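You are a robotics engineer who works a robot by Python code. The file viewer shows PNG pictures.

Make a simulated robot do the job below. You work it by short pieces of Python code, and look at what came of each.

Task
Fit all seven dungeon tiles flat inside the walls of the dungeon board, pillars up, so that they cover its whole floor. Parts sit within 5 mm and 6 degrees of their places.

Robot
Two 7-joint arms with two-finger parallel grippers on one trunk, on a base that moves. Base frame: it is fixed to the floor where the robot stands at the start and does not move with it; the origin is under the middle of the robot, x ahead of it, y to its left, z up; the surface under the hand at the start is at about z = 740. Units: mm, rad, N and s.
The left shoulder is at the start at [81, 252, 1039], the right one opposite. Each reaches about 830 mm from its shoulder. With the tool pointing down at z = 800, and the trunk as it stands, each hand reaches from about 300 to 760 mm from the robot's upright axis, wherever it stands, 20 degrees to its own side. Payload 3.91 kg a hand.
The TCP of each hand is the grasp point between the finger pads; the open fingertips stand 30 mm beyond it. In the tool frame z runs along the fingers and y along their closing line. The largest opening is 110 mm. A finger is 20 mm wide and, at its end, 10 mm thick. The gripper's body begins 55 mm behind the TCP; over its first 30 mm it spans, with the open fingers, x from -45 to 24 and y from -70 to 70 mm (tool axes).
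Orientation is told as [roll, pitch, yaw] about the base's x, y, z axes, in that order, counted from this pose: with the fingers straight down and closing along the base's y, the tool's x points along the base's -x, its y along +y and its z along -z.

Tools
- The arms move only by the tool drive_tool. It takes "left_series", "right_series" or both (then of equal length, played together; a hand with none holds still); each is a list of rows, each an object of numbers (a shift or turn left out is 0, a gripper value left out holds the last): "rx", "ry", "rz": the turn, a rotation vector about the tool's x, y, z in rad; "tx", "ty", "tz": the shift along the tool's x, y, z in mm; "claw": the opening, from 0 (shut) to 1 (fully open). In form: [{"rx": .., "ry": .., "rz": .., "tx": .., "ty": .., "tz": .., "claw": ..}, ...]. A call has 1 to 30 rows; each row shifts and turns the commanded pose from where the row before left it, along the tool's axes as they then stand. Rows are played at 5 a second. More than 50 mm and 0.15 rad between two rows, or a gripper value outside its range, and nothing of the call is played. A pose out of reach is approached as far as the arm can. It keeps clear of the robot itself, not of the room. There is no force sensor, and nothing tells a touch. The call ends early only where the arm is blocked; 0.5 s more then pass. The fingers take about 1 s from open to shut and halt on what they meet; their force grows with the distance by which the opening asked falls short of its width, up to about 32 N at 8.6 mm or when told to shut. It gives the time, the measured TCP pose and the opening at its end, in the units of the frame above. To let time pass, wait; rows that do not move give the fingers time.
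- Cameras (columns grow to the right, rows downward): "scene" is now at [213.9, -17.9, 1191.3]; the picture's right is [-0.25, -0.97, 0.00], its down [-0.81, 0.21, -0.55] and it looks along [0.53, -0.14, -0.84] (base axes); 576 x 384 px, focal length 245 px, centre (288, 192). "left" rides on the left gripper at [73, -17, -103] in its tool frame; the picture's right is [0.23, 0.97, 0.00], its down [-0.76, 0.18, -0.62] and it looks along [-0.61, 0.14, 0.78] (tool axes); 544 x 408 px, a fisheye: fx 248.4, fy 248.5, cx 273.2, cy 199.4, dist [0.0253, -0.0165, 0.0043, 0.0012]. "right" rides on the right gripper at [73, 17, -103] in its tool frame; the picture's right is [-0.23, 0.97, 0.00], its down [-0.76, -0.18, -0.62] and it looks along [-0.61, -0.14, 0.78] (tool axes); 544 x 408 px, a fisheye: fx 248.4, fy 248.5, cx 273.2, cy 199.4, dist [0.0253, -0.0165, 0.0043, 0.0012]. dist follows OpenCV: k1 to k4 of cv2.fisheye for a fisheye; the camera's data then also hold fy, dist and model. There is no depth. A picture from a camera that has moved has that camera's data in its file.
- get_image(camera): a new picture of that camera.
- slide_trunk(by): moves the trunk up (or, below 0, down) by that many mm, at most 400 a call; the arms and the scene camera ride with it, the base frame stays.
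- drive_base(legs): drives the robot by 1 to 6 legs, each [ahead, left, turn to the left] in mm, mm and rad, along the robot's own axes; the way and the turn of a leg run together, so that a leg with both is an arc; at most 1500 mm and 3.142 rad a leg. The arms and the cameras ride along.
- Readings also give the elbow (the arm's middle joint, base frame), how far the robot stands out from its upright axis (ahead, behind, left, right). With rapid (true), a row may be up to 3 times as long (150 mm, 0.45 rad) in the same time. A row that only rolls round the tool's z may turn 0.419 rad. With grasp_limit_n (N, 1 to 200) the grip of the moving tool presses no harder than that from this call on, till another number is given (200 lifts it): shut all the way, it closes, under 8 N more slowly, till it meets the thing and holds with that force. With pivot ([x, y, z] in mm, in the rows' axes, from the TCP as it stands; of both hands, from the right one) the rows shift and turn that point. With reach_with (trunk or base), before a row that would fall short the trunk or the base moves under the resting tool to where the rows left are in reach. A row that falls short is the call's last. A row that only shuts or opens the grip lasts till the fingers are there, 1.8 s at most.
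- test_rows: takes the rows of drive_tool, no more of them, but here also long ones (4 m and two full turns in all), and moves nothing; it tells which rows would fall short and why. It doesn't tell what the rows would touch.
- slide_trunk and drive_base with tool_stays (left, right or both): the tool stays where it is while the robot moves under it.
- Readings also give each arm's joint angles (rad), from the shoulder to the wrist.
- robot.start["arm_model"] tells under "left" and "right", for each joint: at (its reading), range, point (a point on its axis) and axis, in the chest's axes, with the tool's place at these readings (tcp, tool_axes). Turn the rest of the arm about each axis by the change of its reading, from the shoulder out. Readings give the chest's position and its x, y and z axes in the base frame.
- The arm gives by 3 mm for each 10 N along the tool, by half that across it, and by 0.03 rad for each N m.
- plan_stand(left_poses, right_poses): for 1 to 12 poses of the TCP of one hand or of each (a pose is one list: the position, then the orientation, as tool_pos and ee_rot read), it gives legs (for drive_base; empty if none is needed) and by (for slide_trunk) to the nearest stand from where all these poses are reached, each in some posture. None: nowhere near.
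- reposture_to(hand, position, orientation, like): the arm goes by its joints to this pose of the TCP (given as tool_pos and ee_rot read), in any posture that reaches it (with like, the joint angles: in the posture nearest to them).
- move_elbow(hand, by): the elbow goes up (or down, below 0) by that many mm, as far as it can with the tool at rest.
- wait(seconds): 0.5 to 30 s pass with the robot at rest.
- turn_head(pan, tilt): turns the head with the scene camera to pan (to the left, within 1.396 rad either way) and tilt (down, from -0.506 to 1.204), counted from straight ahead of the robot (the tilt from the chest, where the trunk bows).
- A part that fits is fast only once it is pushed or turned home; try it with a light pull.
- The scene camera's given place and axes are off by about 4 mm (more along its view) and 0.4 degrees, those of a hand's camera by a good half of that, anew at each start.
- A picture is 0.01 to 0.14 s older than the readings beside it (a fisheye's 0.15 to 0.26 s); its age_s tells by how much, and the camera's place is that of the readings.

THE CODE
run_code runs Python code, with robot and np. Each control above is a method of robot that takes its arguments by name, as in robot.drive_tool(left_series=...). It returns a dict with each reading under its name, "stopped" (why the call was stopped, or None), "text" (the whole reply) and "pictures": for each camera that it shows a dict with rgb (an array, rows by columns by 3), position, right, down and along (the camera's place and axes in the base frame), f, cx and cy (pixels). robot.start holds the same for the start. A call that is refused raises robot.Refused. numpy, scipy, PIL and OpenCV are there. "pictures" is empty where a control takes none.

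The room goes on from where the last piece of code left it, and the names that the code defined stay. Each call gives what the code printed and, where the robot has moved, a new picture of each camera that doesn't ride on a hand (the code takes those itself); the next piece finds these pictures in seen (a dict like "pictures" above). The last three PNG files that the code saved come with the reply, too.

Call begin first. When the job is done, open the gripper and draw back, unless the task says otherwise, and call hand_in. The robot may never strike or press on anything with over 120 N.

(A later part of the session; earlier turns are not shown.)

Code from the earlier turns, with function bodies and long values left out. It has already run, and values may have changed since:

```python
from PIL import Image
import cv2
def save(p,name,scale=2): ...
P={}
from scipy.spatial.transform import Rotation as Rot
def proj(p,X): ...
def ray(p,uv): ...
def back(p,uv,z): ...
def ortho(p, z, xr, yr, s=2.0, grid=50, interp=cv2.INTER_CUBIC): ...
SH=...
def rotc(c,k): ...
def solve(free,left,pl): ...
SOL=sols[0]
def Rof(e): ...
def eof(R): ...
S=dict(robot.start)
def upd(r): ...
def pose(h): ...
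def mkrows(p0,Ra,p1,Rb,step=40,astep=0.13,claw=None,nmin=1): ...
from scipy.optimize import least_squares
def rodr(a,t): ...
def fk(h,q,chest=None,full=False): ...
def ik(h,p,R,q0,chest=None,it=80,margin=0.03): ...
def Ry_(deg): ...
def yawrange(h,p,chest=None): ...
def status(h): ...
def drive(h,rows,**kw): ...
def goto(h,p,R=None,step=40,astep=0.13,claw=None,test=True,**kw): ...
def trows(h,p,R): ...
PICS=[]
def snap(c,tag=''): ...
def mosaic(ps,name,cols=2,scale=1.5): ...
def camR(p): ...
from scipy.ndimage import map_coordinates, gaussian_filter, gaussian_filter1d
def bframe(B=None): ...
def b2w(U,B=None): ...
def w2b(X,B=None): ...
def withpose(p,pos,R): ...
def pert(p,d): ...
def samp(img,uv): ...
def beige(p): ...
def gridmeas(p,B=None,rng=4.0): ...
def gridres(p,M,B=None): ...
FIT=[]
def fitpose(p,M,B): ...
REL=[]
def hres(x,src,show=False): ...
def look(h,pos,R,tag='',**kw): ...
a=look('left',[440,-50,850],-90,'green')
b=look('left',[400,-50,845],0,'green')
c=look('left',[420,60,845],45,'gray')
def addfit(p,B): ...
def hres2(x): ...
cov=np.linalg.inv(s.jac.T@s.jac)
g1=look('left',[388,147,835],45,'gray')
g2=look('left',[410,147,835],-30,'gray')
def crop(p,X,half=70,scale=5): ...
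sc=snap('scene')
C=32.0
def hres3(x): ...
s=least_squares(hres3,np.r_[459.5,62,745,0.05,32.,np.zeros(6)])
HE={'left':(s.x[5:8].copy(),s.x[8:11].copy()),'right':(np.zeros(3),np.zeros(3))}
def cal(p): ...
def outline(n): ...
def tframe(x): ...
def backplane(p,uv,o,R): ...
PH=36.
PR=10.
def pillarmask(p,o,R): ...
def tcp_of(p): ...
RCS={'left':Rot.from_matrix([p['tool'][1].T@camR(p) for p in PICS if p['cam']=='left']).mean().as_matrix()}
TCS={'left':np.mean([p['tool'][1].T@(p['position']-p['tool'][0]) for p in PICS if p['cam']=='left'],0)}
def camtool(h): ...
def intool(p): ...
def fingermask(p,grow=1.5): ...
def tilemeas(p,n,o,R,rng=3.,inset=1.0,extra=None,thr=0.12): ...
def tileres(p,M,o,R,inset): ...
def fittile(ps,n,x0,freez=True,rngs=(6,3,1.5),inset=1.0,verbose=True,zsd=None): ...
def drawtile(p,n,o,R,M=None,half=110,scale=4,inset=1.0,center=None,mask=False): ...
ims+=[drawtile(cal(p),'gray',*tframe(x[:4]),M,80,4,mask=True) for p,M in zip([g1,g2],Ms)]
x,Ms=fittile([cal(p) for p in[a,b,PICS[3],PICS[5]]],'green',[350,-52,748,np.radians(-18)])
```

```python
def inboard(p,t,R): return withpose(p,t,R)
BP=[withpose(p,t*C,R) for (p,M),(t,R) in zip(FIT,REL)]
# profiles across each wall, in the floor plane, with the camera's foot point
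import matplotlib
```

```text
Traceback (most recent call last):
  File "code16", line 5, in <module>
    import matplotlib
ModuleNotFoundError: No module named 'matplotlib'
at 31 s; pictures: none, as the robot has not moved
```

```python
BP=[withpose(p,t*C,R) for (p,M),(t,R) in zip(FIT,REL)]
walls={'near':(np.array([112,0,0.]),np.array([0,-1,0.])),'far':(np.array([112,160,0.]),np.array([0,1,0.])),'left':(np.array([0,80,0.]),np.array([-1,0,0.])),'right':(np.array([224,64,0.]),np.array([1,0,0.]))}
off=np.arange(-20,35,0.2)
for wn,(m,nn) in walls.items():
    t=np.array([-nn[1],nn[0],0]); print(wn)
    for k,p in enumerate(BP):
        vis=1.0-(fingermask(p)|(p['rgb'].max(-1)<4))
        uv=proj(p,m+np.linspace(-55,55,56)[:,None,None]*t+off[None,:,None]*nn)
        ok=samp(vis,uv)[:,40:220].min(1)>0.9
        if ok.sum()<10: continue
        pr=samp(p['rgb'].astype(float).mean(-1),uv)[ok].mean(0); d=gaussian_filter1d(pr,1.5,order=1)
        ex=[(round(off[i],1),int(d[i]*5)) for i in range(3,len(d)-3) if abs(d[i])>=abs(d[i-3:i+4]).max() and abs(d[i])*5>6]
        print('  ',k,'cam out %.1f h %.1f'%((p['position']-m)@nn,p['position'][2]),[(float(a_),b_) for a_,b_ in ex])
def bortho(p,z,s=4,ur=(-25,249),vr=(-25,185),grid=True):
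    us=np.arange(ur[0],ur[1],1/s); vs=np.arange(vr[1],vr[0],-1/s); U,V=np.meshgrid(us,vs)
    uv=proj(p,np.stack([U,V,np.full_like(U,z)],-1)).astype(np.float32); im=cv2.remap(p['rgb'],uv[...,0],uv[...,1],cv2.INTER_CUBIC)
    if grid:
        for i in range(8):
            for j in range(6): cv2.drawMarker(im,(int(round((i*C-ur[0])*s)),int(round((vr[1]-j*C)*s))),(255,0,0),cv2.MARKER_CROSS,9,1)
    return im
Image.fromarray(bortho(BP[2],0)).save('a.png'); Image.fromarray(bortho(BP[8],0)).save('b.png')
```

```text
near
   1 cam out 18.5 h 224.7 [(-1.0, -10), (10.4, -32)]
   2 cam out -31.6 h 216.1 [(0.6, -23), (2.8, 15), (13.4, -27)]
   3 cam out -78.0 h 213.7 [(0.8, -28), (5.4, 22), (16.2, -24)]
   4 cam out 6.2 h 215.3 [(-0.2, -11), (10.8, -34)]
   5 cam out -71.4 h 213.6 [(0.6, -26), (4.8, 18), (15.6, -23)]
   6 cam out -114.5 h 225.5 [(0.8, -24), (7.2, 19), (18.0, -18)]
   7 cam out 38.8 h 204.9 [(-2.2, -14), (8.8, -35)]
   8 cam out 85.0 h 201.0 [(-5.4, -20), (5.6, -37), (21.2, 7)]
far
   0 cam out -137.9 h 254.7 [(-5.4, -6), (1.0, -22), (7.4, 24), (18.2, -8)]
   1 cam out -178.5 h 224.7 [(1.2, -22), (11.0, 21)]
   2 cam out -128.4 h 216.1 [(-5.0, -9), (1.0, -20), (8.4, 24), (19.2, -8)]
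   3 cam out -82.0 h 213.7 [(-4.6, -14), (0.6, -21), (5.6, 35), (16.2, -16)]
   4 cam out -166.2 h 215.3 [(1.2, -26), (10.8, 22)]
   5 cam out -88.6 h 213.6 [(-3.6, -10), (0.8, -25), (6.0, 31), (16.8, -12)]
   6 cam out -45.5 h 225.5 [(-3.6, -15), (0.6, -21), (3.2, 38), (14.2, -19)]
   7 cam out -198.8 h 204.9 [(-4.4, -7), (1.2, -21), (13.6, 20)]
   8 cam out -245.0 h 201.0 [(-5.8, -7), (1.2, -18), (16.8, 18)]
left
   0 cam out -98.2 h 254.7 [(1.0, -31), (5.6, 26), (16.4, -16)]
   1 cam out -125.3 h 224.7 [(1.0, -36), (8.0, 27), (18.8, -16)]
   2 cam out -141.4 h 216.1 [(1.0, -28), (9.2, 23), (20.0, -13)]
   3 cam out -167.2 h 213.7 [(1.2, -29), (11.0, 22), (22.0, -11)]
   4 cam out -70.5 h 215.3 [(0.8, -39), (4.8, 35), (15.6, -23)]
   6 cam out -66.6 h 225.5 [(-3.8, -6), (0.6, -37), (4.2, 32), (15.0, -23)]
   7 cam out -39.1 h 204.9 [(-3.0, -6), (0.6, -33), (3.0, 37), (13.6, -28)]
   8 cam out -56.2 h 201.0 [(-19.4, 13), (0.8, -41), (4.2, 31), (15.0, -17)]
right
   0 cam out -125.8 h 254.7 [(0.8, -32), (6.6, 32), (17.6, -15)]
   1 cam out -98.7 h 224.7 [(0.8, -38), (6.0, 39), (16.8, -17)]
   4 cam out -153.5 h 215.3 [(1.0, -31), (9.8, 28), (21.0, -13)]
   5 cam out -162.3 h 213.6 [(1.2, -27), (10.6, 25), (21.8, -12)]
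   6 cam out -157.4 h 225.5 [(1.2, -29), (9.6, 27), (20.8, -12)]
at 31 s; pictures: a.png, b.png
```

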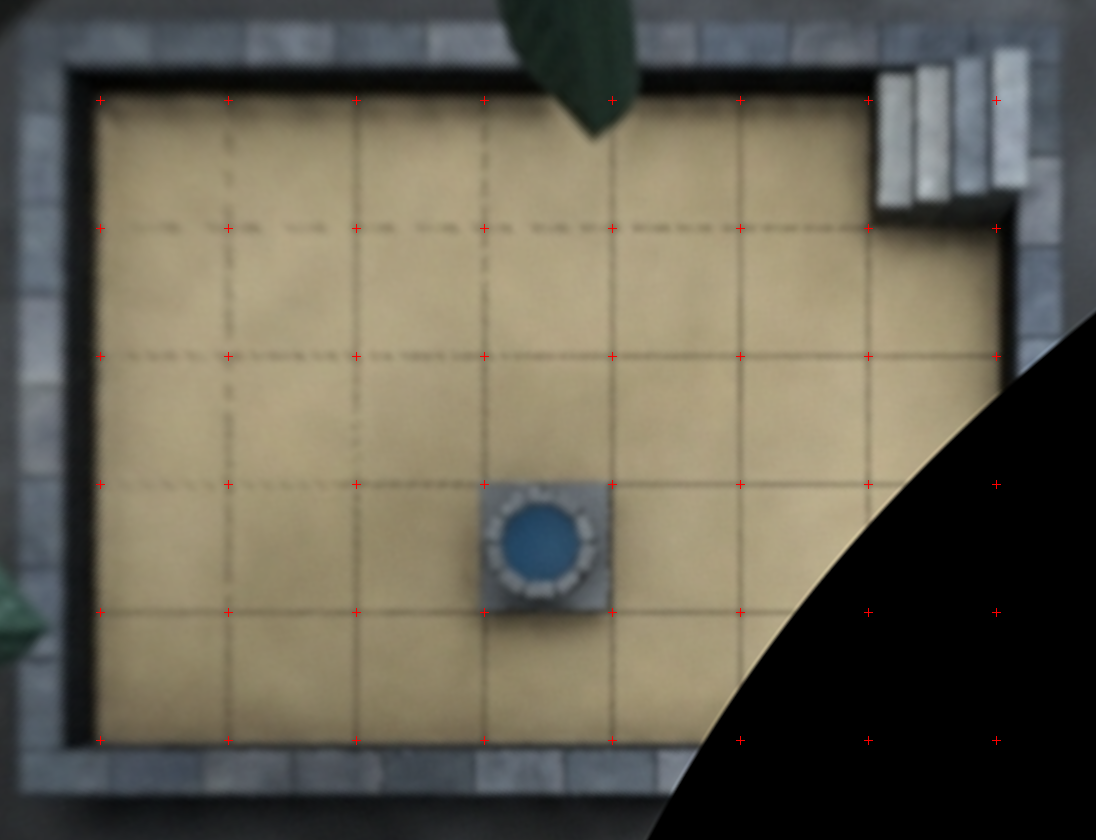

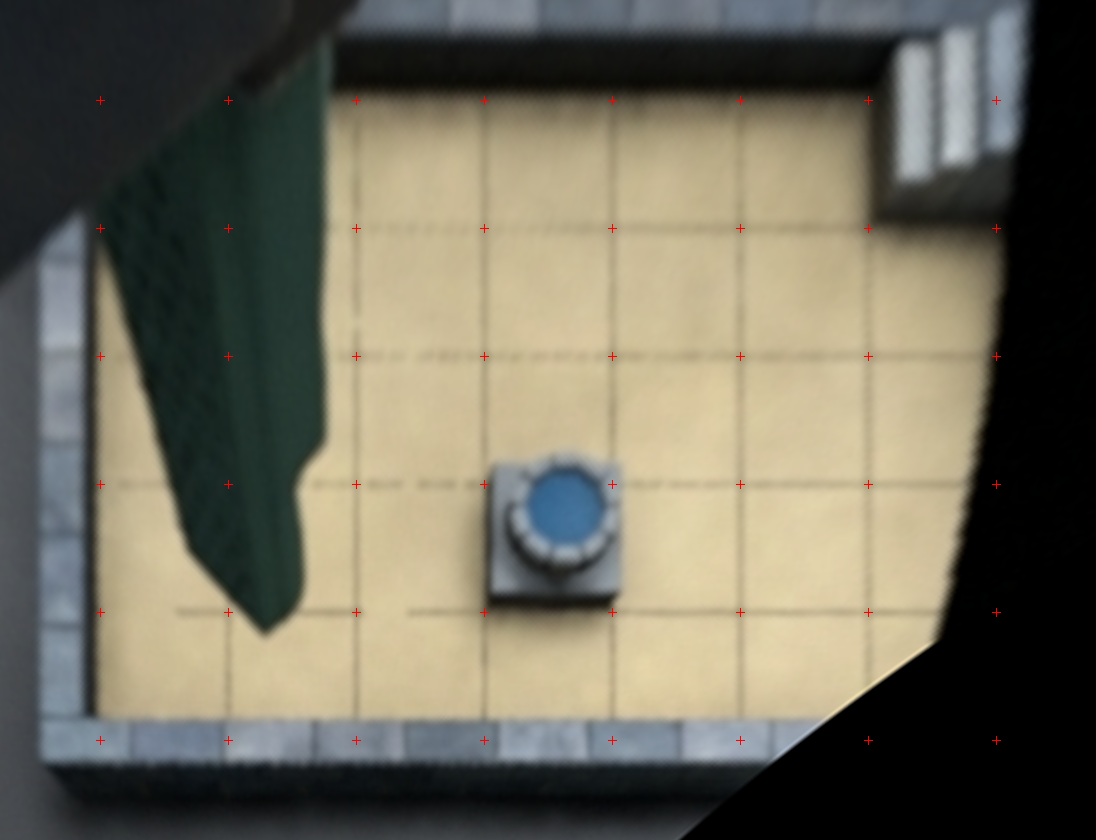

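```python
CMD={h:pose(h) for h in['left','right']}
def compose(p,R,rows):
    p=p.copy()
    for d in rows:
        p=p+R@np.array([d.get('tx',0),d.get('ty',0),d.get('tz',0)]); R=R@Rot.from_rotvec([d.get('rx',0),d.get('ry',0),d.get('rz',0)]).as_matrix()
    return p,R
def drive(h,rows,**kw):
    r=None
    for i in range(0,len(rows),30):
        r=upd(robot.drive_tool(**{h+'_series':rows[i:i+30]},**kw))
        p,R=compose(*CMD[h],rows[i:i+30]); mp,mR=pose(h); w=Rot.from_matrix(mR@R.T).as_rotvec()
        if r['stopped'] or np.linalg.norm(mp-p)>4 or np.linalg.norm(w)>0.03:
            print('DEVIATION',mp-p,np.degrees(w),r['stopped']); CMD[h]=(mp,mR)
            if r['stopped']: raise RuntimeError(r['text'])
        else: CMD[h]=(p+0.25*(mp-p),Rot.from_rotvec(0.25*w).as_matrix()@R)
    return r
def goto(h,p,R=None,step=40,astep=0.14,claw=None,**kw):
    p0,Ra=CMD[h]
    if R is None: R=Ra
    elif np.isscalar(R): R=Ry_(R)
    return drive(h,mkrows(p0,Ra,np.array(p,float),R,step,astep,claw),**kw)
def rel(h,d=(0,0,0),w=(0,0,0),step=20,astep=0.1,claw=None,**kw):
    p0,Ra=CMD[h]
    return drive(h,mkrows(p0,Ra,p0+np.array(d,float),Rot.from_rotvec(w).as_matrix()@Ra,step,astep,claw),**kw)
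def claw(h,mm,n=3,**kw): return drive(h,[dict(claw=float(mm/110))]*n,**kw)
def still(h,tag=''):
    upd(robot.wait(seconds=0.5)); p=snap(h,tag); p['pos_raw']=p['position'].copy(); p['R_raw']=camR(p); p['cmd']=CMD[h]; return cal(p)
ZT=747.5
TP={'gray':[372.7,74.4,ZT,np.radians(-21.3)],'green':[350.6,-51.2,ZT,np.radians(-17.5)]}
goto('left',[400,120,860]); goto('left',[372.7,74.4,835],68.7,claw=50/110)
p=still('left'); status('left')
x,Ms=fittile([p],'gray',TP['gray'],freez=True,inset=0.8)
print('tcp',tcp_of(p)[0])
Image.fromarray(drawtile(p,'gray',*tframe(x[:4]),Ms[0],130,4,mask=True)).save('a.png')
```

```text
left pos [373.9  77.  836.2] rot(deg) [ 0.17 -0.11 68.24] w 50.1 q [ 2.23  0.48 -1.69  2.2   1.57 -1.46  2.91] elb [389.8, 381.4, 1059.7] t 34.6
gray xyz [374.54  72.37 746.09] yaw -21.44 inset 0.80 n [44] mad 0.10
tcp [373.28  73.86 835.26]
at 35 s; pictures: scene, a.png
```

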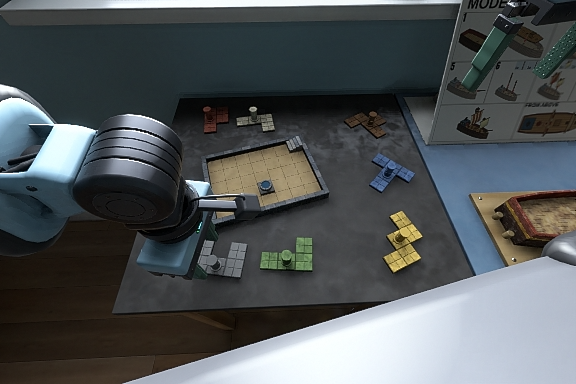

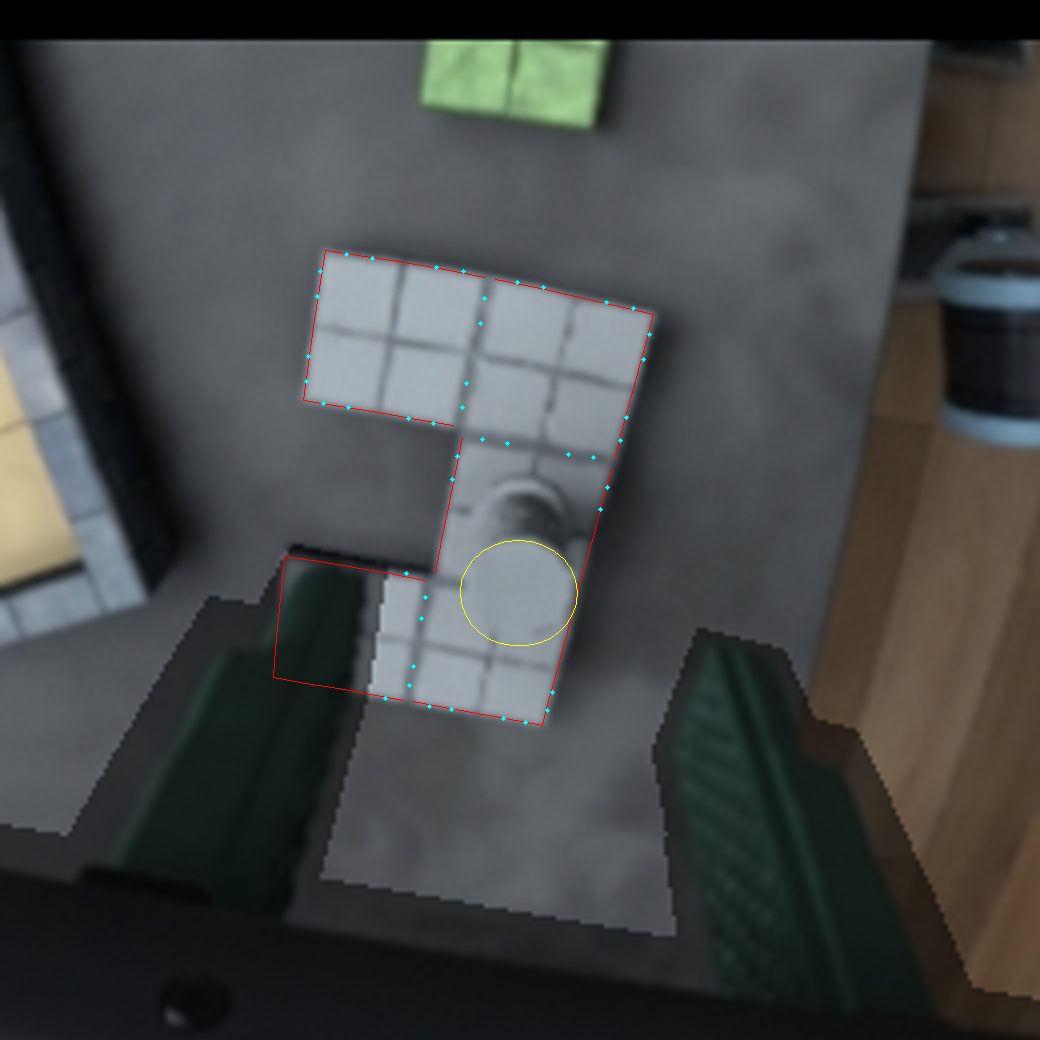

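```python
ZT=746.5; GH=41.
TP['gray']=x[:4].copy()
t,_=tcp_of(p)
rel('left',[x[0]-t[0],x[1]-t[1],0]); rel('left',[0,0,ZT+GH-t[2]],step=15)
p=still('left'); status('left')
x,Ms=fittile([p],'gray',TP['gray'],freez=True,inset=0.8,rngs=(3,1.5))
t,R=tcp_of(p); print('tcp',t,'pillar in tool',R.T@(x[:3]-t),np.degrees(eof(R)))
Image.fromarray(drawtile(p,'gray',*tframe(x[:4]),Ms[0],130,4,mask=False)).save('a.png')
```

```text
left pos [373.6  75.5 788.1] rot(deg) [ 0.17 -0.11 68.24] w 50.1 q [ 2.15  0.47 -1.78  2.18  1.45 -1.4   2.91] elb [388.0, 376.1, 1033.2] t 36.6
gray xyz [373.61  73.55 746.13] yaw -21.35 inset 0.90 n [43] mad 0.08
tcp [373.25  74.95 786.78] pillar in tool [ 1.21 -0.95 40.65] [ 0.14 -0.07 68.34]
at 37 s; pictures: scene, a.png
```

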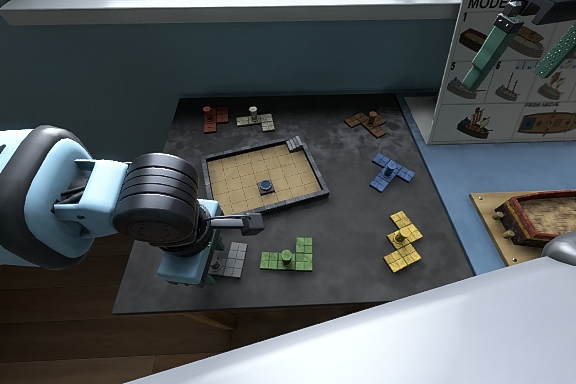

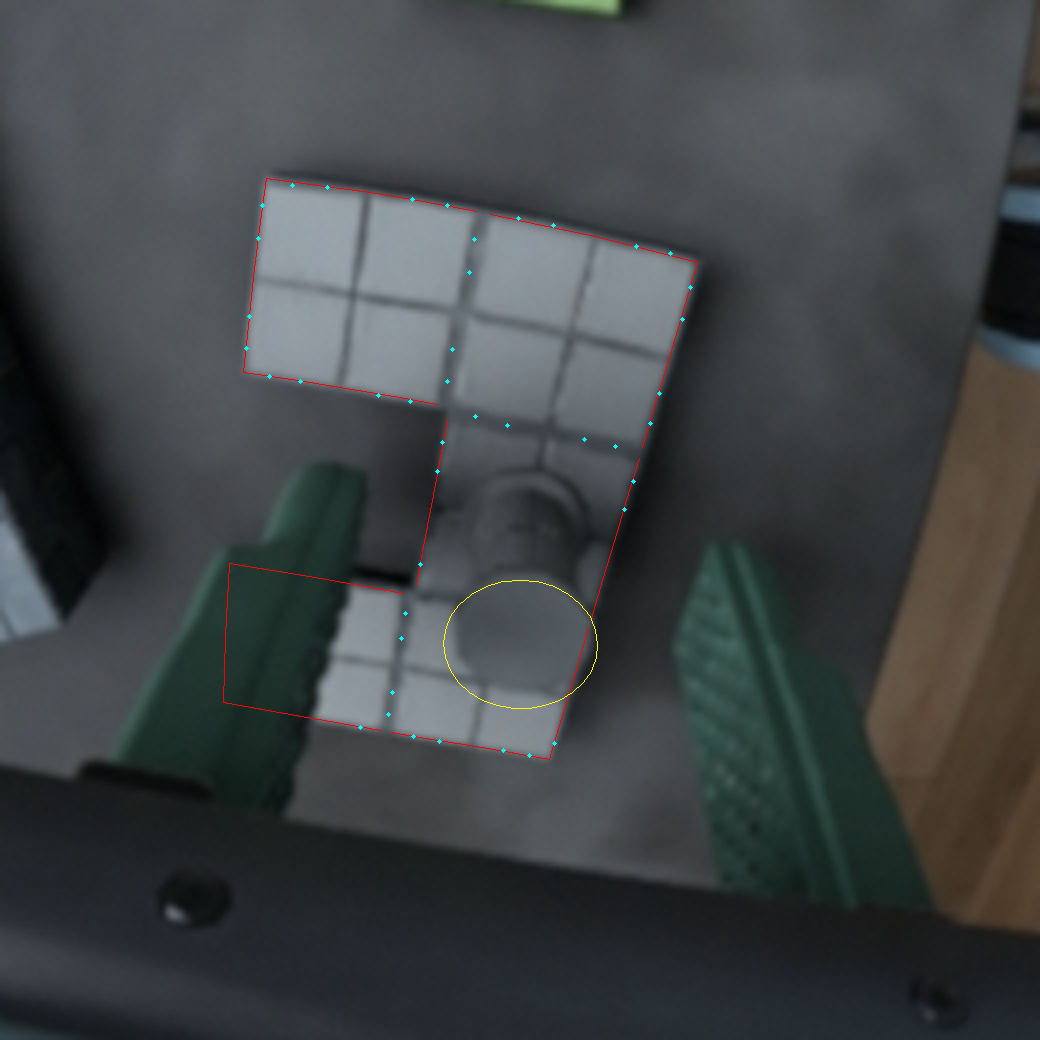

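```python
PH=33.5;PR=9.5
def tilein(p,n,o,R,rngs=(3,1.5,1.0),tiltw=8.,inset=0.85,verbose=True):
    # 6-dof fit of a held tile in the tool frame; o,R initial
    q=intool(p); o=o.copy(); Ri=R.copy(); x=np.r_[o,0,0,0,inset]
    F=lambda x:(x[:3],Rot.from_rotvec(x[3:6]).as_matrix()@Ri)
    for rng in rngs:
        M=tilemeas(q,n,*F(x),rng=rng,inset=x[6])
        s=least_squares(lambda x:np.r_[tileres(q,M,*F(x),x[6]),x[3:5]*tiltw,(x[6]-inset)*1.0,(x[2]-o[2])*0.05],x,loss='cauchy',f_scale=max(0.2,rng/8),x_scale=[1,1,1,.02,.02,.02,1]); x=s.x
    oo,RR=F(x)
    if verbose: print(n,'in tool',oo,'turn from init',np.degrees(x[3:6]),'normal',RR[:,2]*57.3,'inset %.2f'%x[6],'n',len(M),'mad %.2f'%np.median(np.abs(s.fun)))
    return oo,RR,M
rel('left',[x[0]-t[0],x[1]-t[1],0])
p=still('left'); x,Ms=fittile([p],'gray',x,freez=True,inset=0.85,rngs=(3,1.5)); t,R=tcp_of(p); print('tcp',t,'pillar in tool',R.T@(x[:3]-t))
o_,R_=tframe(x[:4]); HELD=(R.T@(o_-t),R.T@R_)
claw('left',26,1); r=claw('left',0,2,grasp_limit_n=25); status('left')
p=still('left'); oo,RR,M=tilein(p,'gray',*HELD); i1=drawtile(intool(p),'gray',oo,RR,M,110,3)
rel('left',[0,0,45],step=15)
p=still('left'); status('left'); oo,RR,M=tilein(p,'gray',*HELD); i2=drawtile(intool(p),'gray',oo,RR,M,110,3)
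mosaic([i1,i2],'a.png',2,1)
```

```text
gray xyz [375.43  72.97 746.33] yaw -21.30 inset 0.93 n [45] mad 0.12
tcp [375.63  72.69 787.02] pillar in tool [-0.12  0.2  40.69]
left pos [375.4  72.9 787.4] rot(deg) [ 0.17 -0.11 68.24] w 18.3 q [ 2.15  0.47 -1.78  2.18  1.45 -1.4   2.91] elb [389.9, 372.9, 1032.5] t 39.5
gray in tool [-0.19 -0.25 41.12] turn from init [-0.09  0.11 -0.11] normal [ -0.21   0.02 -57.3 ] inset 0.86 n 38 mad 0.09
left pos [374.4  73.5 832.3] rot(deg) [ 0.17 -0.11 68.24] w 18.3 q [ 2.23  0.48 -1.7   2.2   1.57 -1.46  2.91] elb [389.6, 377.6, 1057.8] t 41.6
gray in tool [-0.33 -0.3  41.59] turn from init [-0.2  -0.12 -0.18] normal [  0.01  -0.09 -57.3 ] inset 0.75 n 38 mad 0.10
at 42 s; pictures: scene, a.png
```

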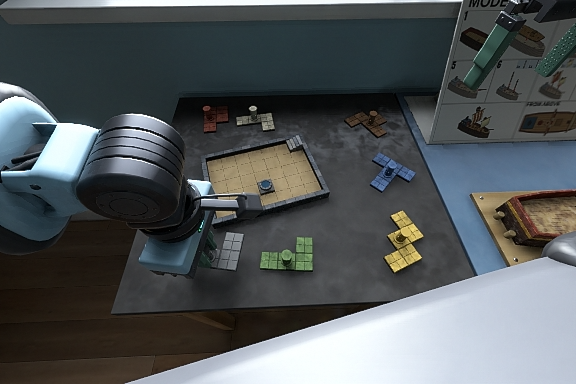

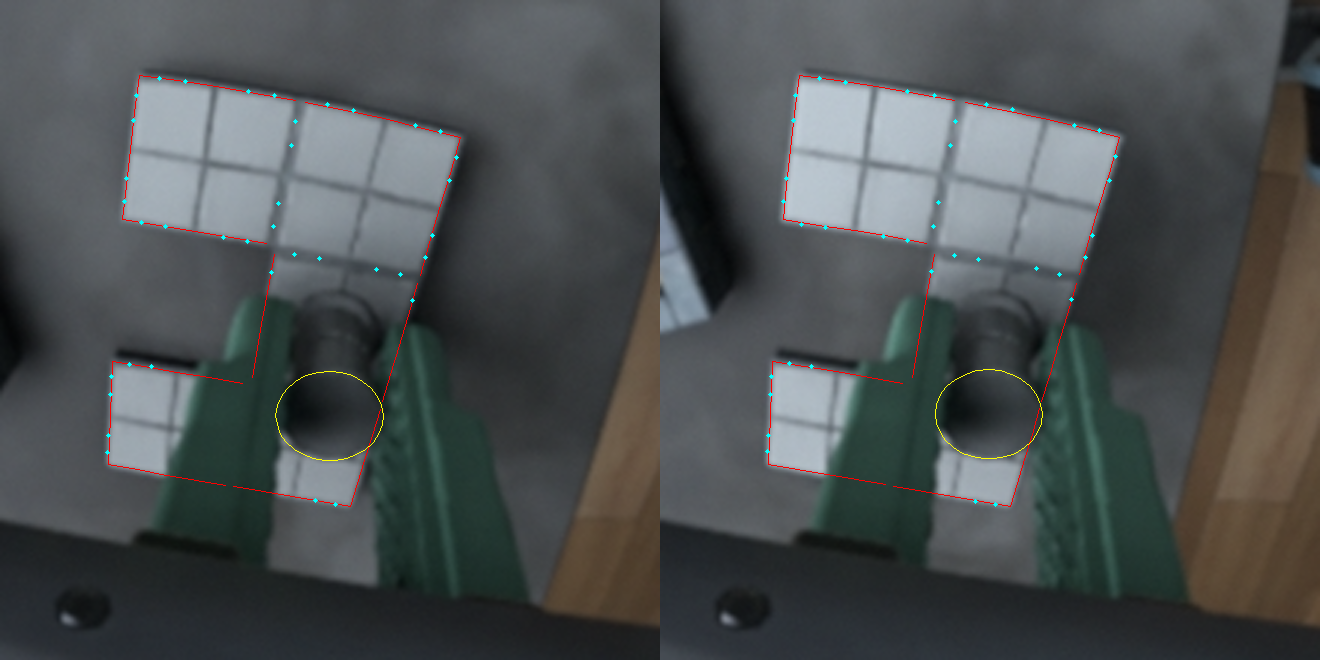

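```python
HELD=(oo,RR)
TH=6.0; WH=12.2; WI=0.5; WO=10.7
PLACED={}
def target(n,d=(0,0)):
    k,(ci,ri)=SOL[n]; return np.array([(ci+.5)*C+d[0],(ri+.5)*C+d[1],TH]),Rot.from_euler('z',k*np.pi/2).as_matrix()
def polymask(p,pts,m):
    cv2.fillConvexPoly(m,cv2.convexHull(np.clip(proj(p,pts),-3000,3000).round().astype(np.int32)),1)
def tilemask(p,n,o,R,grow=1.5):
    m=pillarmask(p,o,R); h=C/2+grow
    for a_,b_ in SH[n]:
        polymask(p,o+np.array([[a_*C+i,b_*C+j,z] for i in(-h,0,h) for j in(-h,0,h) for z in(0.5,-TH-0.5)])@R.T,m)
    return m
def toboard(p):
    o,R=bframe(); return withpose(p,w2b(p['position']),R.T@camR(p))
def lineprobe(q,gl,vis,U,nn,t,kind,rng,half=3,thr=0.1):
    off=np.arange(-rng-1.6,rng+1.61,0.2); al=np.linspace(-half,half,9)
    uv=proj(q,U+al[:,None,None]*t+off[None,:,None]*nn)
    if samp(vis,uv).min()<0.9: return None
    pr=gaussian_filter1d(samp(gl,uv).mean(0),1.5,mode='nearest'); k=8
    if kind=='r': f=((pr[:-2*k]+pr[2*k:])/2-pr[k:-k])/pr.max()
    else: f=(pr[k-3:-k-3]-pr[k+3:len(pr)-k+3])/pr.max()
    i=np.argmax(f)
    if i==0 or i==len(f)-1 or f[i]<thr: return None
    dl=0.5*(f[i-1]-f[i+1])/(f[i-1]-2*f[i]+f[i+1])
    return proj(q,U+(off[k+i]+0.2*dl)*nn)
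def boardmeas(q,occ,rng,usetiles=True):
    occ=occ|(q['rgb'].max(-1)<4)
    for n,(o,R) in PLACED.items(): occ=occ|pillarmask(q,o,R)
    polymask(q,np.array([[u,v,z] for u in(6*C-1,7*C+1) for v in(4*C-1,5*C+1) for z in(0,23)]),occ)
    polymask(q,np.array([[u,v,z] for u in(3*C,4*C) for v in(C,2*C) for z in(0,13)]),occ)
    vis=1.0-occ; gl=q['rgb'].astype(float).mean(-1); M=[]
    fo=np.zeros_like(occ)
    for n,(o,R) in PLACED.items(): fo=fo|tilemask(q,n,o,R,0.5)
    vf=vis*(beige(q)>0.5)*(1.0-fo)
    segs=[((i,j+s),(0,1)) for i in range(1,7) for j in range(5) for s in(0.3,0.7)]+[((i+s,j),(1,0)) for i in range(7) for j in range(1,5) for s in (0.3,0.7)]
    for (u,v),d in segs:
        U=np.array([u*C,v*C,0.]); nn=np.array([d[1],d[0],0.]); uv=lineprobe(q,gl,vf,U,nn,np.array([d[0],d[1],0.]),'r',rng,5.5,0.03)
        if uv is not None: M.append((uv,U,nn,1.0,'g'))
    for m,nn,L in[([112,0],[0,-1],108),([112,160],[0,1],108),([0,80],[-1,0],76),([224,80],[1,0],76)]:
        m=np.array(m+[WH]); nn=np.array(nn+[0.]); t=np.array([-nn[1],nn[0],0])
        out=(q['position']-m)@nn
        for s_ in np.arange(-L+4,L-3,10.):
            if out<-35:
                U=m+t*s_+nn*WI; uv=lineprobe(q,gl,vis,U,-nn,t,'e',rng,4,0.15)
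                if uv is not None: M.append((uv,U,nn,0.7,'wi'))
            U=m+t*s_+nn*WO; uv=lineprobe(q,gl,vis,U,nn,t,'e',rng,4,0.12)
            if uv is not None: M.append((uv,U,nn,0.5,'wo'))
    if usetiles:
        for n,(o,R) in PLACED.items():
            for m,nn,t in outline(n)[1]:
                for s_ in(-9,9):
                    U=o+R@(m*C+t*s_); uv=lineprobe(q,gl,vis,U,R@nn,R@t,'r',rng,4,0.08)
                    if uv is not None: M.append((uv,U,R@nn,0.6,'t'))
    return M
def bres(q,M):
    uv=np.array([m[0] for m in M]);U=np.array([m[1] for m in M]);N=np.array([m[2] for m in M]);w=np.array([m[3] for m in M])
    return ((back(q,uv,U[:,2])-U)*N).sum(1)*w
# wall parameters from the calibration views
WM=[boardmeas(q,fingermask(q),1.5) for q in BP]
def wres(x):
    out=[]
    for q,M in zip(BP,WM):
        for uv,U,nn,w,k in M:
            if k=='wi': out.append((back(q,uv,x[0])-U)@nn+WI-x[1])
            if k=='wo': out.append((back(q,uv,x[0])-U)@nn+WO-x[2])
    return np.array(out)
s=least_squares(wres,[WH,WI,WO],loss='cauchy',f_scale=0.2); print(s.x,np.median(np.abs(s.fun)),len(s.fun)); WH,WI,WO=s.x
def locate(p,held=None,rngs=(4,2,1.2),verbose=True,usetiles=True):
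    q0=toboard(p); occ=fingermask(p)
    if held: occ=occ|tilemask(intool(p),*held)
    d=np.zeros(6)
    for rng in rngs:
        M=boardmeas(pert(q0,d),occ.copy(),rng,usetiles)
        s=least_squares(lambda d:np.r_[bres(pert(q0,d),M),d[:3]*0.03,d[3:]*15],d,loss='cauchy',f_scale=max(0.15,rng/8),x_scale=[1,1,1,.005,.005,.005]); d=s.x
    q=pert(q0,d)
    if verbose: print('  loc',d[:3],np.degrees(d[3:]),{k:sum(m[4]==k for m in M) for k in('g','wi','wo','t')},'mad %.2f'%np.median(np.abs(s.fun)))
    return q,M
def toolinboard(q):
    t,R=camtool(q['cam']); Rb=camR(q)@R.T; return q['position']-Rb@t,Rb
def measure(h,n,d=(0,0),show=None):
    global HELD
    p=still(h); oo,RR,M1=tilein(p,n,*HELD,rngs=(2,1.0),verbose=False)
    q,M=locate(p,(n,oo,RR)); t,R=toolinboard(q); o=t+R@oo; Rt=R@RR; og,Rg=target(n,d)
    w=Rot.from_matrix(Rg@Rt.T).as_rotvec(); e=og-o
    print('  %s: to go'%n,e,'turn',np.degrees(w),'| in tool',oo,'shift',np.degrees(Rot.from_matrix(RR@HELD[1].T).as_rotvec()),'n',len(M1),'| toolz %.1f'%t[2])
    if show:
        im=drawtile(q,n,o,Rt,M1+M,190,3,center=o+R@[35,0,0]); Image.fromarray(im).save(show)
    return e,w,p,q,(o,Rt)
def overtarget(h,n,dz,d=(0,0)):
    og,Rg=target(n,d); o,Rb=bframe(); Rw=Rb@Rg@HELD[1].T; return b2w(og+[0,0,dz])-Rw@HELD[0],Rw
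pw,Rw=overtarget('left','gray',45); print(pw,np.degrees(eof(Rw)))
rel('left',[0,0,10]); goto('left',pw,Rw,step=30,astep=0.12)
pw,Rw=overtarget('left','gray',20); goto('left',pw,Rw,step=15)
e,w,p,q,_=measure('left','gray',show='a.png'); status('left')
```

```text
[12.61  0.41 10.62] 0.11015781942300407 583
[574.14  50.64 840.07] [-0.09  0.01  2.41]
  loc [ 0.9   0.25 -0.21] [-0.17  0.01 -0.02] {'g': 62, 'wi': 17, 'wo': 10, 't': 0} mad 0.04
  gray: to go [ -0.24   0.27 -20.12] turn [ 0.15  0.84 -0.66] | in tool [-0.55 -0.05 41.24] shift [ 0.65 -0.1  -0.38] n 25 | toolz 67.4
left pos [573.8  51.9 815.6] rot(deg) [-0.23  0.11  2.69] w 18.3 q [ 2.13  0.27 -1.66  1.36  1.57 -1.48  1.15] elb [409.8, 310.2, 1035.0] t 45.9
at 46 s; pictures: scene, a.png
```

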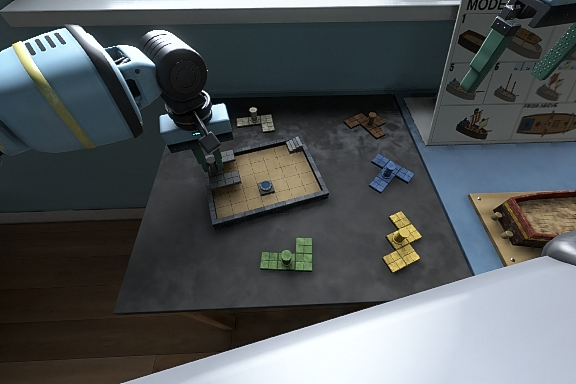

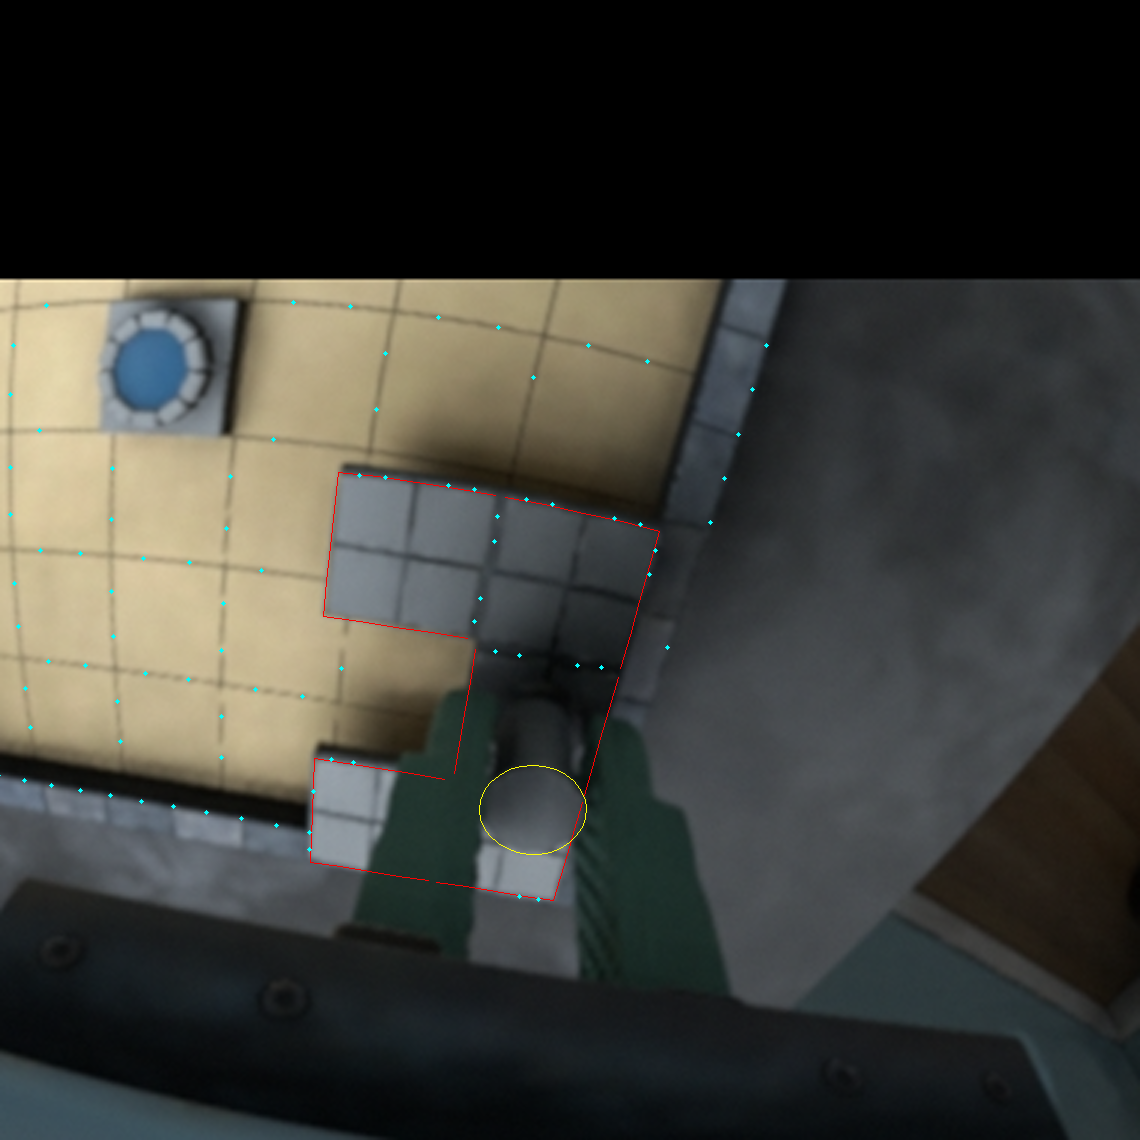

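```python
def hp(p):
    g=np.log(p['rgb'].astype(float).max(-1)+6); return gaussian_filter(g,0.7)-gaussian_filter(g,2.0)
def interior(n,margin=3.5,step=0.6):
    cs=set(SH[n]); a_=np.arange(-1.5*C,1.5*C,step); U,V=np.meshgrid(a_,a_); ok=np.ones(U.shape,bool)
    for du in(-margin,margin):
        for dv in(-margin,margin):
            i=np.round((U+du)/C).astype(int); j=np.round((V+dv)/C).astype(int); m=np.zeros(U.shape,bool)
            for c_ in cs: m|=(i==c_[0])&(j==c_[1])
            ok&=m
    return np.c_[U[ok],V[ok],np.zeros(ok.sum())]
def setref(p,n):
    global REF
    q=intool(p); o,R=HELD; U=interior(n); uv=proj(q,o+U@R.T)
    occ=cv2.dilate(fingermask(p)|pillarmask(q,o,R),np.ones((7,7),np.uint8)); ok=samp(1.0-occ,uv)>0.99
    REF=(U[ok],samp(hp(p),uv[ok]))
def slip(p,dof=3):
    q=intool(p); o,R=HELD; U,ref=REF; H=hp(p)
    def F(x):
        x=np.r_[x,np.zeros(6-len(x))]; return o+np.array([x[0],x[1],x[3]]),Rot.from_rotvec([x[4],x[5],x[2]]).as_matrix()@R
    def f(x):
        oo,RR=F(x); v=samp(H,proj(q,oo+U@RR.T)); return v/v.std()-ref/ref.std()
    st=[np.array([i,j,k]+[0]*(dof-3),float) for i in(-1.5,0,1.5) for j in(-1.5,0,1.5) for k in(-.03,0,.03)]
    x0=min(st,key=lambda x:(f(x)**2).sum())
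    s=least_squares(f,x0+1e-3,x_scale=[1,1,.02,1,.02,.02][:dof],loss='soft_l1',diff_step=None)
    return F(s.x),s.x,1-(s.fun**2).mean()/2
setref(PICS[-2],'gray')
for dof in(3,6):
    _,x_,cc=slip(p,dof); print(x_[[0,1]],np.degrees(x_[2]),x_[3:4],np.degrees(x_[4:]),cc)
def measure(h,n,d=(0,0),show=None,dof=3):
    p=still(h); (oo,RR),x_,cc=slip(p,dof)
    q,M=locate(p,(n,oo,RR)); t,R=toolinboard(q); o=t+R@oo; Rt=R@RR; og,Rg=target(n,d)
    w=Rot.from_matrix(Rg@Rt.T).as_rotvec(); e=og-o
    print('  %s: to go'%n,e,'turn',np.degrees(w),'| slip',x_[:2],'%.2f deg cc %.2f'%(np.degrees(x_[2]),cc),'| toolz %.1f'%t[2])
    if show:
        im=drawtile(q,n,o,Rt,M,150,4,center=o+R@[15,0,0]); Image.fromarray(im).save(show)
    return e,w,p,q,(o,Rt)
def correct(h,e,w,dz=0,tilt=True,step=6):
    # shift and turn about the tile's pillar foot
    o,Rb=bframe(); ww=Rb@(w if tilt else np.array([0,0,w[2]])); p0,Ra=CMD[h]; arm=Ra@HELD[0]
    dd=Rb@np.array([e[0],e[1],dz])+arm-Rot.from_rotvec(ww).as_matrix()@arm
    return rel(h,dd,ww,step=step)
e,w,p,q,_=measure('left','gray')
correct('left',e,w,dz=e[2]+15.5)
for i in range(3):
    e,w,p,q,_=measure('left','gray',show='a.png')
    if np.hypot(*e[:2])<0.25 and abs(np.degrees(w[2]))<0.2: break
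    correct('left',e,w)
```

```text
[-0.09  0.33] -0.07354021712887783 [] [] 0.8425609230537027
[0.   0.36] -0.11145871498778236 [-0.38] [-0.15 -0.15] 0.8441841321091381
  loc [ 0.85  0.22 -0.12] [-0.14  0.01 -0.02] {'g': 62, 'wi': 17, 'wo': 10, 't': 0} mad 0.04
  gray: to go [ -0.05   0.34 -20.  ] turn [ 0.21  0.18 -0.39] | slip [-0.08  0.36] -0.11 deg cc 0.85 | toolz 67.6
  loc [ 0.5   0.27 -0.64] [-0.08 -0.13 -0.1 ] {'g': 62, 'wi': 17, 'wo': 10, 't': 0} mad 0.04
  gray: to go [ -0.05   0.22 -15.25] turn [0.17 0.19 0.1 ] | slip [-0.08  0.34] -0.11 deg cc 0.84 | toolz 62.8
at 48 s; pictures: scene, a.png
```

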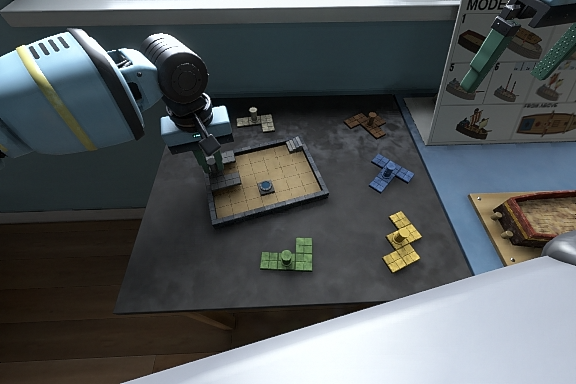

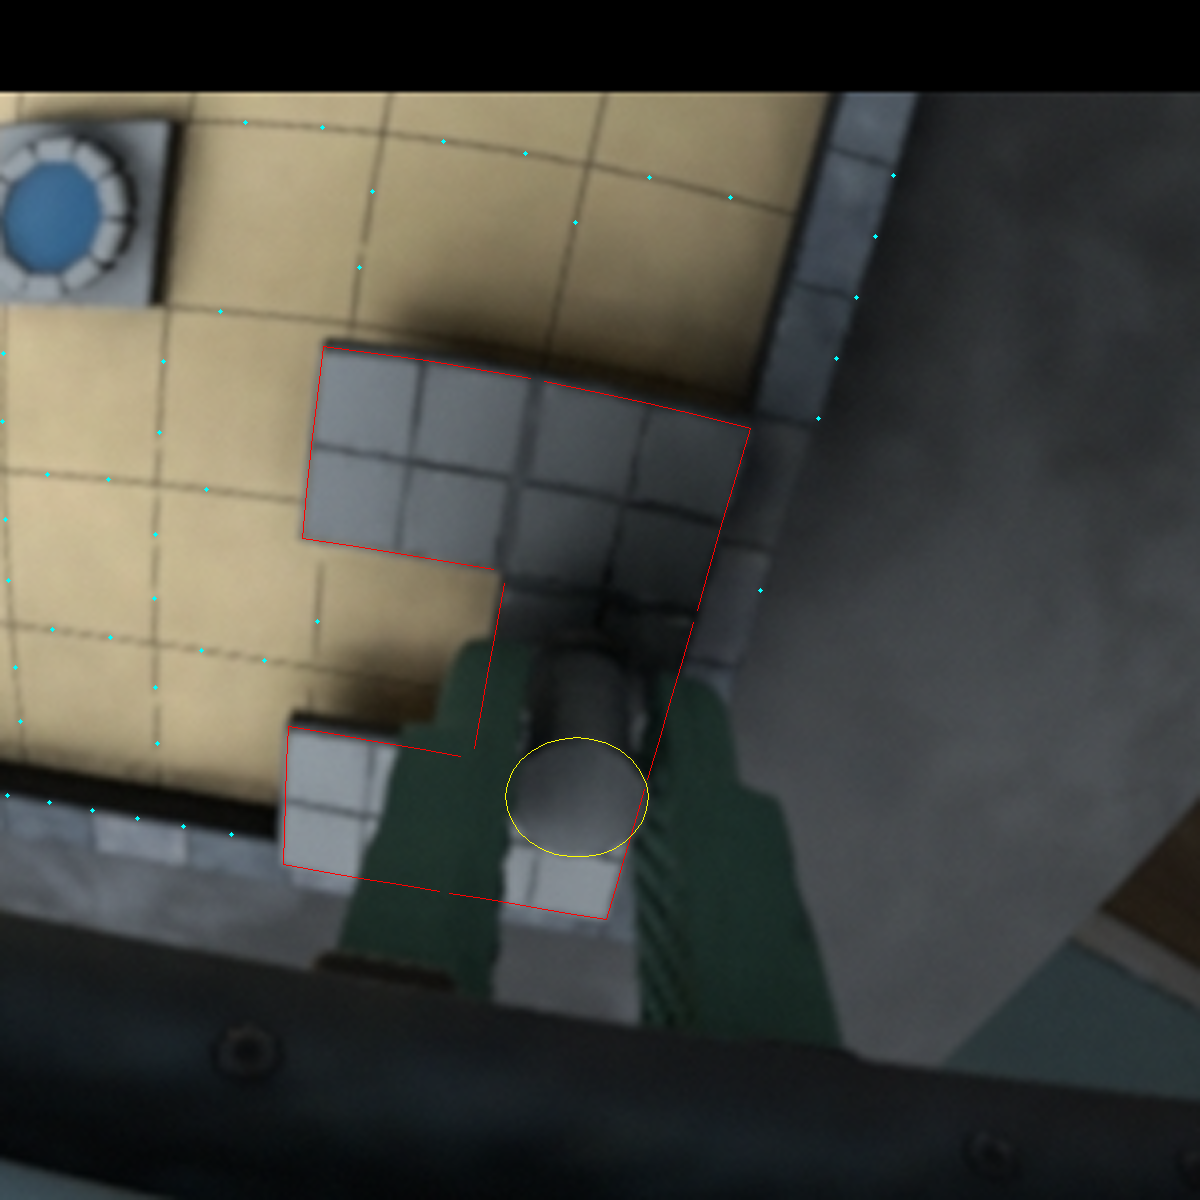

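```python
correct('left',e,w,dz=e[2]+9)
e,w,p,q,_=measure('left','gray',dof=6)
correct('left',e,w,dz=e[2]+3,tilt=False)
e,w,p,q,_=measure('left','gray',dof=6)
correct('left',e,w,dz=e[2]+0.5,tilt=False)
e,w,p,q,_=measure('left','gray',dof=6,show='a.png'); status('left')
```

```text
loc [ 0.73 -0.28  0.05] [-0.15 -0.09  0.02] {'g': 61, 'wi': 16, 'wo': 10, 't': 0} mad 0.04
  gray: to go [ 0.01 -0.22 -9.42] turn [-0.4   0.02  0.13] | slip [-0.03  0.33] -0.09 deg cc 0.84 | toolz 56.9
  loc [-0.54  0.83 -0.51] [-0.14 -0.1  -0.06] {'g': 61, 'wi': 15, 'wo': 7, 't': 0} mad 0.03
  gray: to go [ 0.11 -0.31 -2.6 ] turn [-0.11  0.42  0.22] | slip [-0.01  0.33] -0.01 deg cc 0.85 | toolz 50.2
  loc [0.3  0.03 0.64] [-0.12 -0.06 -0.03] {'g': 59, 'wi': 15, 'wo': 8, 't': 0} mad 0.03
  gray: to go [ 0.16 -0.31 -1.05] turn [0.3  0.29 0.19] | slip [0.2  0.34] -0.02 deg cc 0.84 | toolz 48.7
left pos [574.4  50.  796.8] rot(deg) [ 0.17 -0.52  2.18] w 18.3 q [ 2.1   0.26 -1.67  1.36  1.54 -1.45  1.14] elb [410.8, 309.9, 1021.9] t 51.0
at 51 s; pictures: scene, a.png
```

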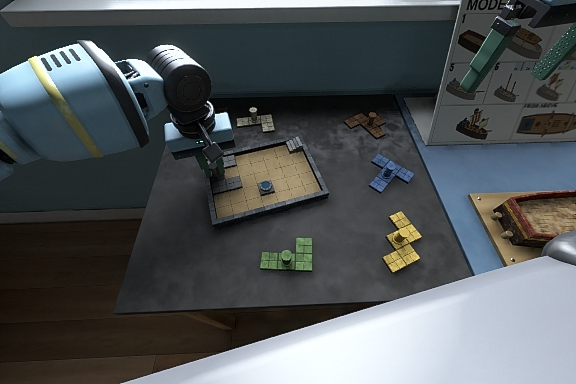

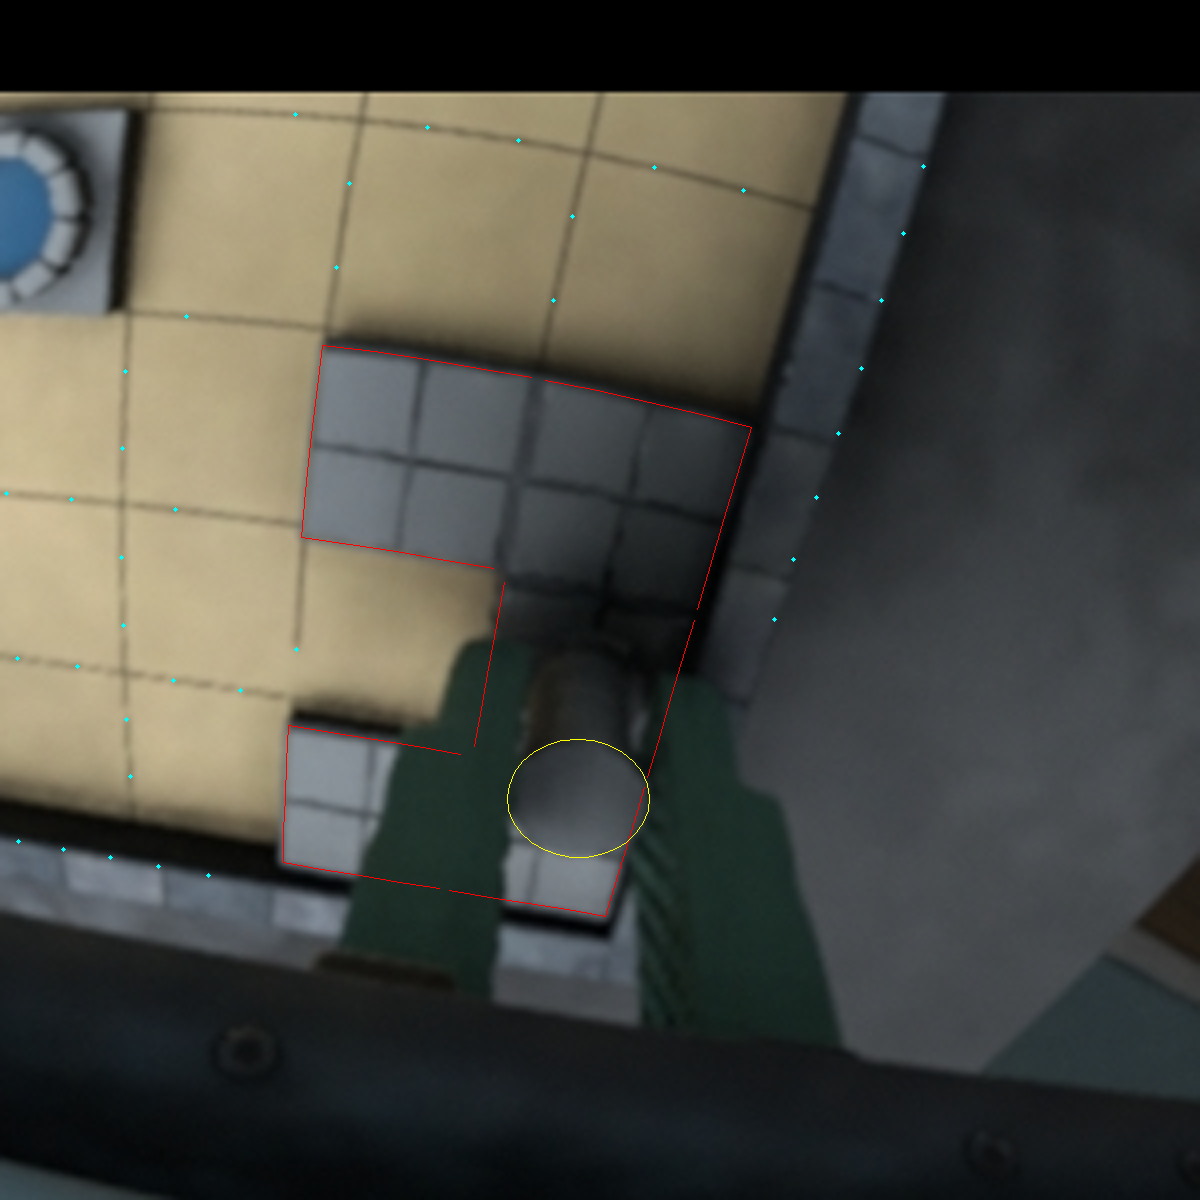

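```python
rel('left',[0,0,-1.5])
e,w,p,q,_=measure('left','gray',dof=6)
```

```text
loc [0.2  1.5  0.21] [-0.2  -0.02 -0.14] {'g': 59, 'wi': 15, 'wo': 8, 't': 0} mad 0.03
  gray: to go [ 0.33  0.34 -1.2 ] turn [ 0.43  0.24 -0.1 ] | slip [0.35 0.35] -0.01 deg cc 0.84 | toolz 48.7
at 52 s; pictures: scene
```

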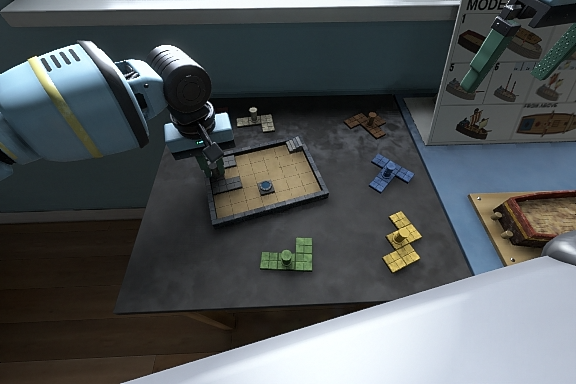

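```python
TH=7.0
def fitplaced(q,n,o,R,rngs=(1.5,1.0)):
    x0=[o[0],o[1],TH,np.arctan2(R[1,0],R[0,0])+np.pi/2]
    x,Ms=fittile([q],n,x0,freez=False,rngs=rngs,inset=0.85,verbose=False); oo,RR=tframe(x[:4]); og,Rg=target(n)
    print('  %s lies off by'%n,oo-og,'%.2f deg'%np.degrees(Rot.from_matrix(RR@Rg.T).as_rotvec()[2]),'n',len(Ms[0]))
    return oo,RR,Ms[0]
def release(h,n,last,w=30):
    rel(h,[0,0,1.2]); claw(h,22,2); claw(h,w,2)
    p=still(h); PLACED[n]=last
    rel(h,[0,0,40],step=10); rel(h,[0,0,20],claw=60/110)
    p=still(h); del PLACED[n]; PLACED[n]=last; q,M=locate(p,usetiles=False)
    oo,RR,M1=fitplaced(q,n,*last); PLACED[n]=(oo,RR)
    Image.fromarray(drawtile(q,n,oo,RR,M+M1,140,4)).save('a.png'); return q
q=release('left','gray',_); status('left')
```

```text
loc [-1.72 -0.12 -0.18] [-0.16  0.04 -0.1 ] {'g': 67, 'wi': 20, 'wo': 22, 't': 0} mad 0.05
  gray lies off by [-0.07  0.36 -0.  ] 0.10 deg n 37
left pos [574.   50.9 855.6] rot(deg) [ 0.17 -0.46  2.41] w 60.5 q [ 2.2   0.27 -1.62  1.38  1.61 -1.54  1.15] elb [407.9, 309.1, 1051.9] t 57.7
at 58 s; pictures: scene, a.png
```

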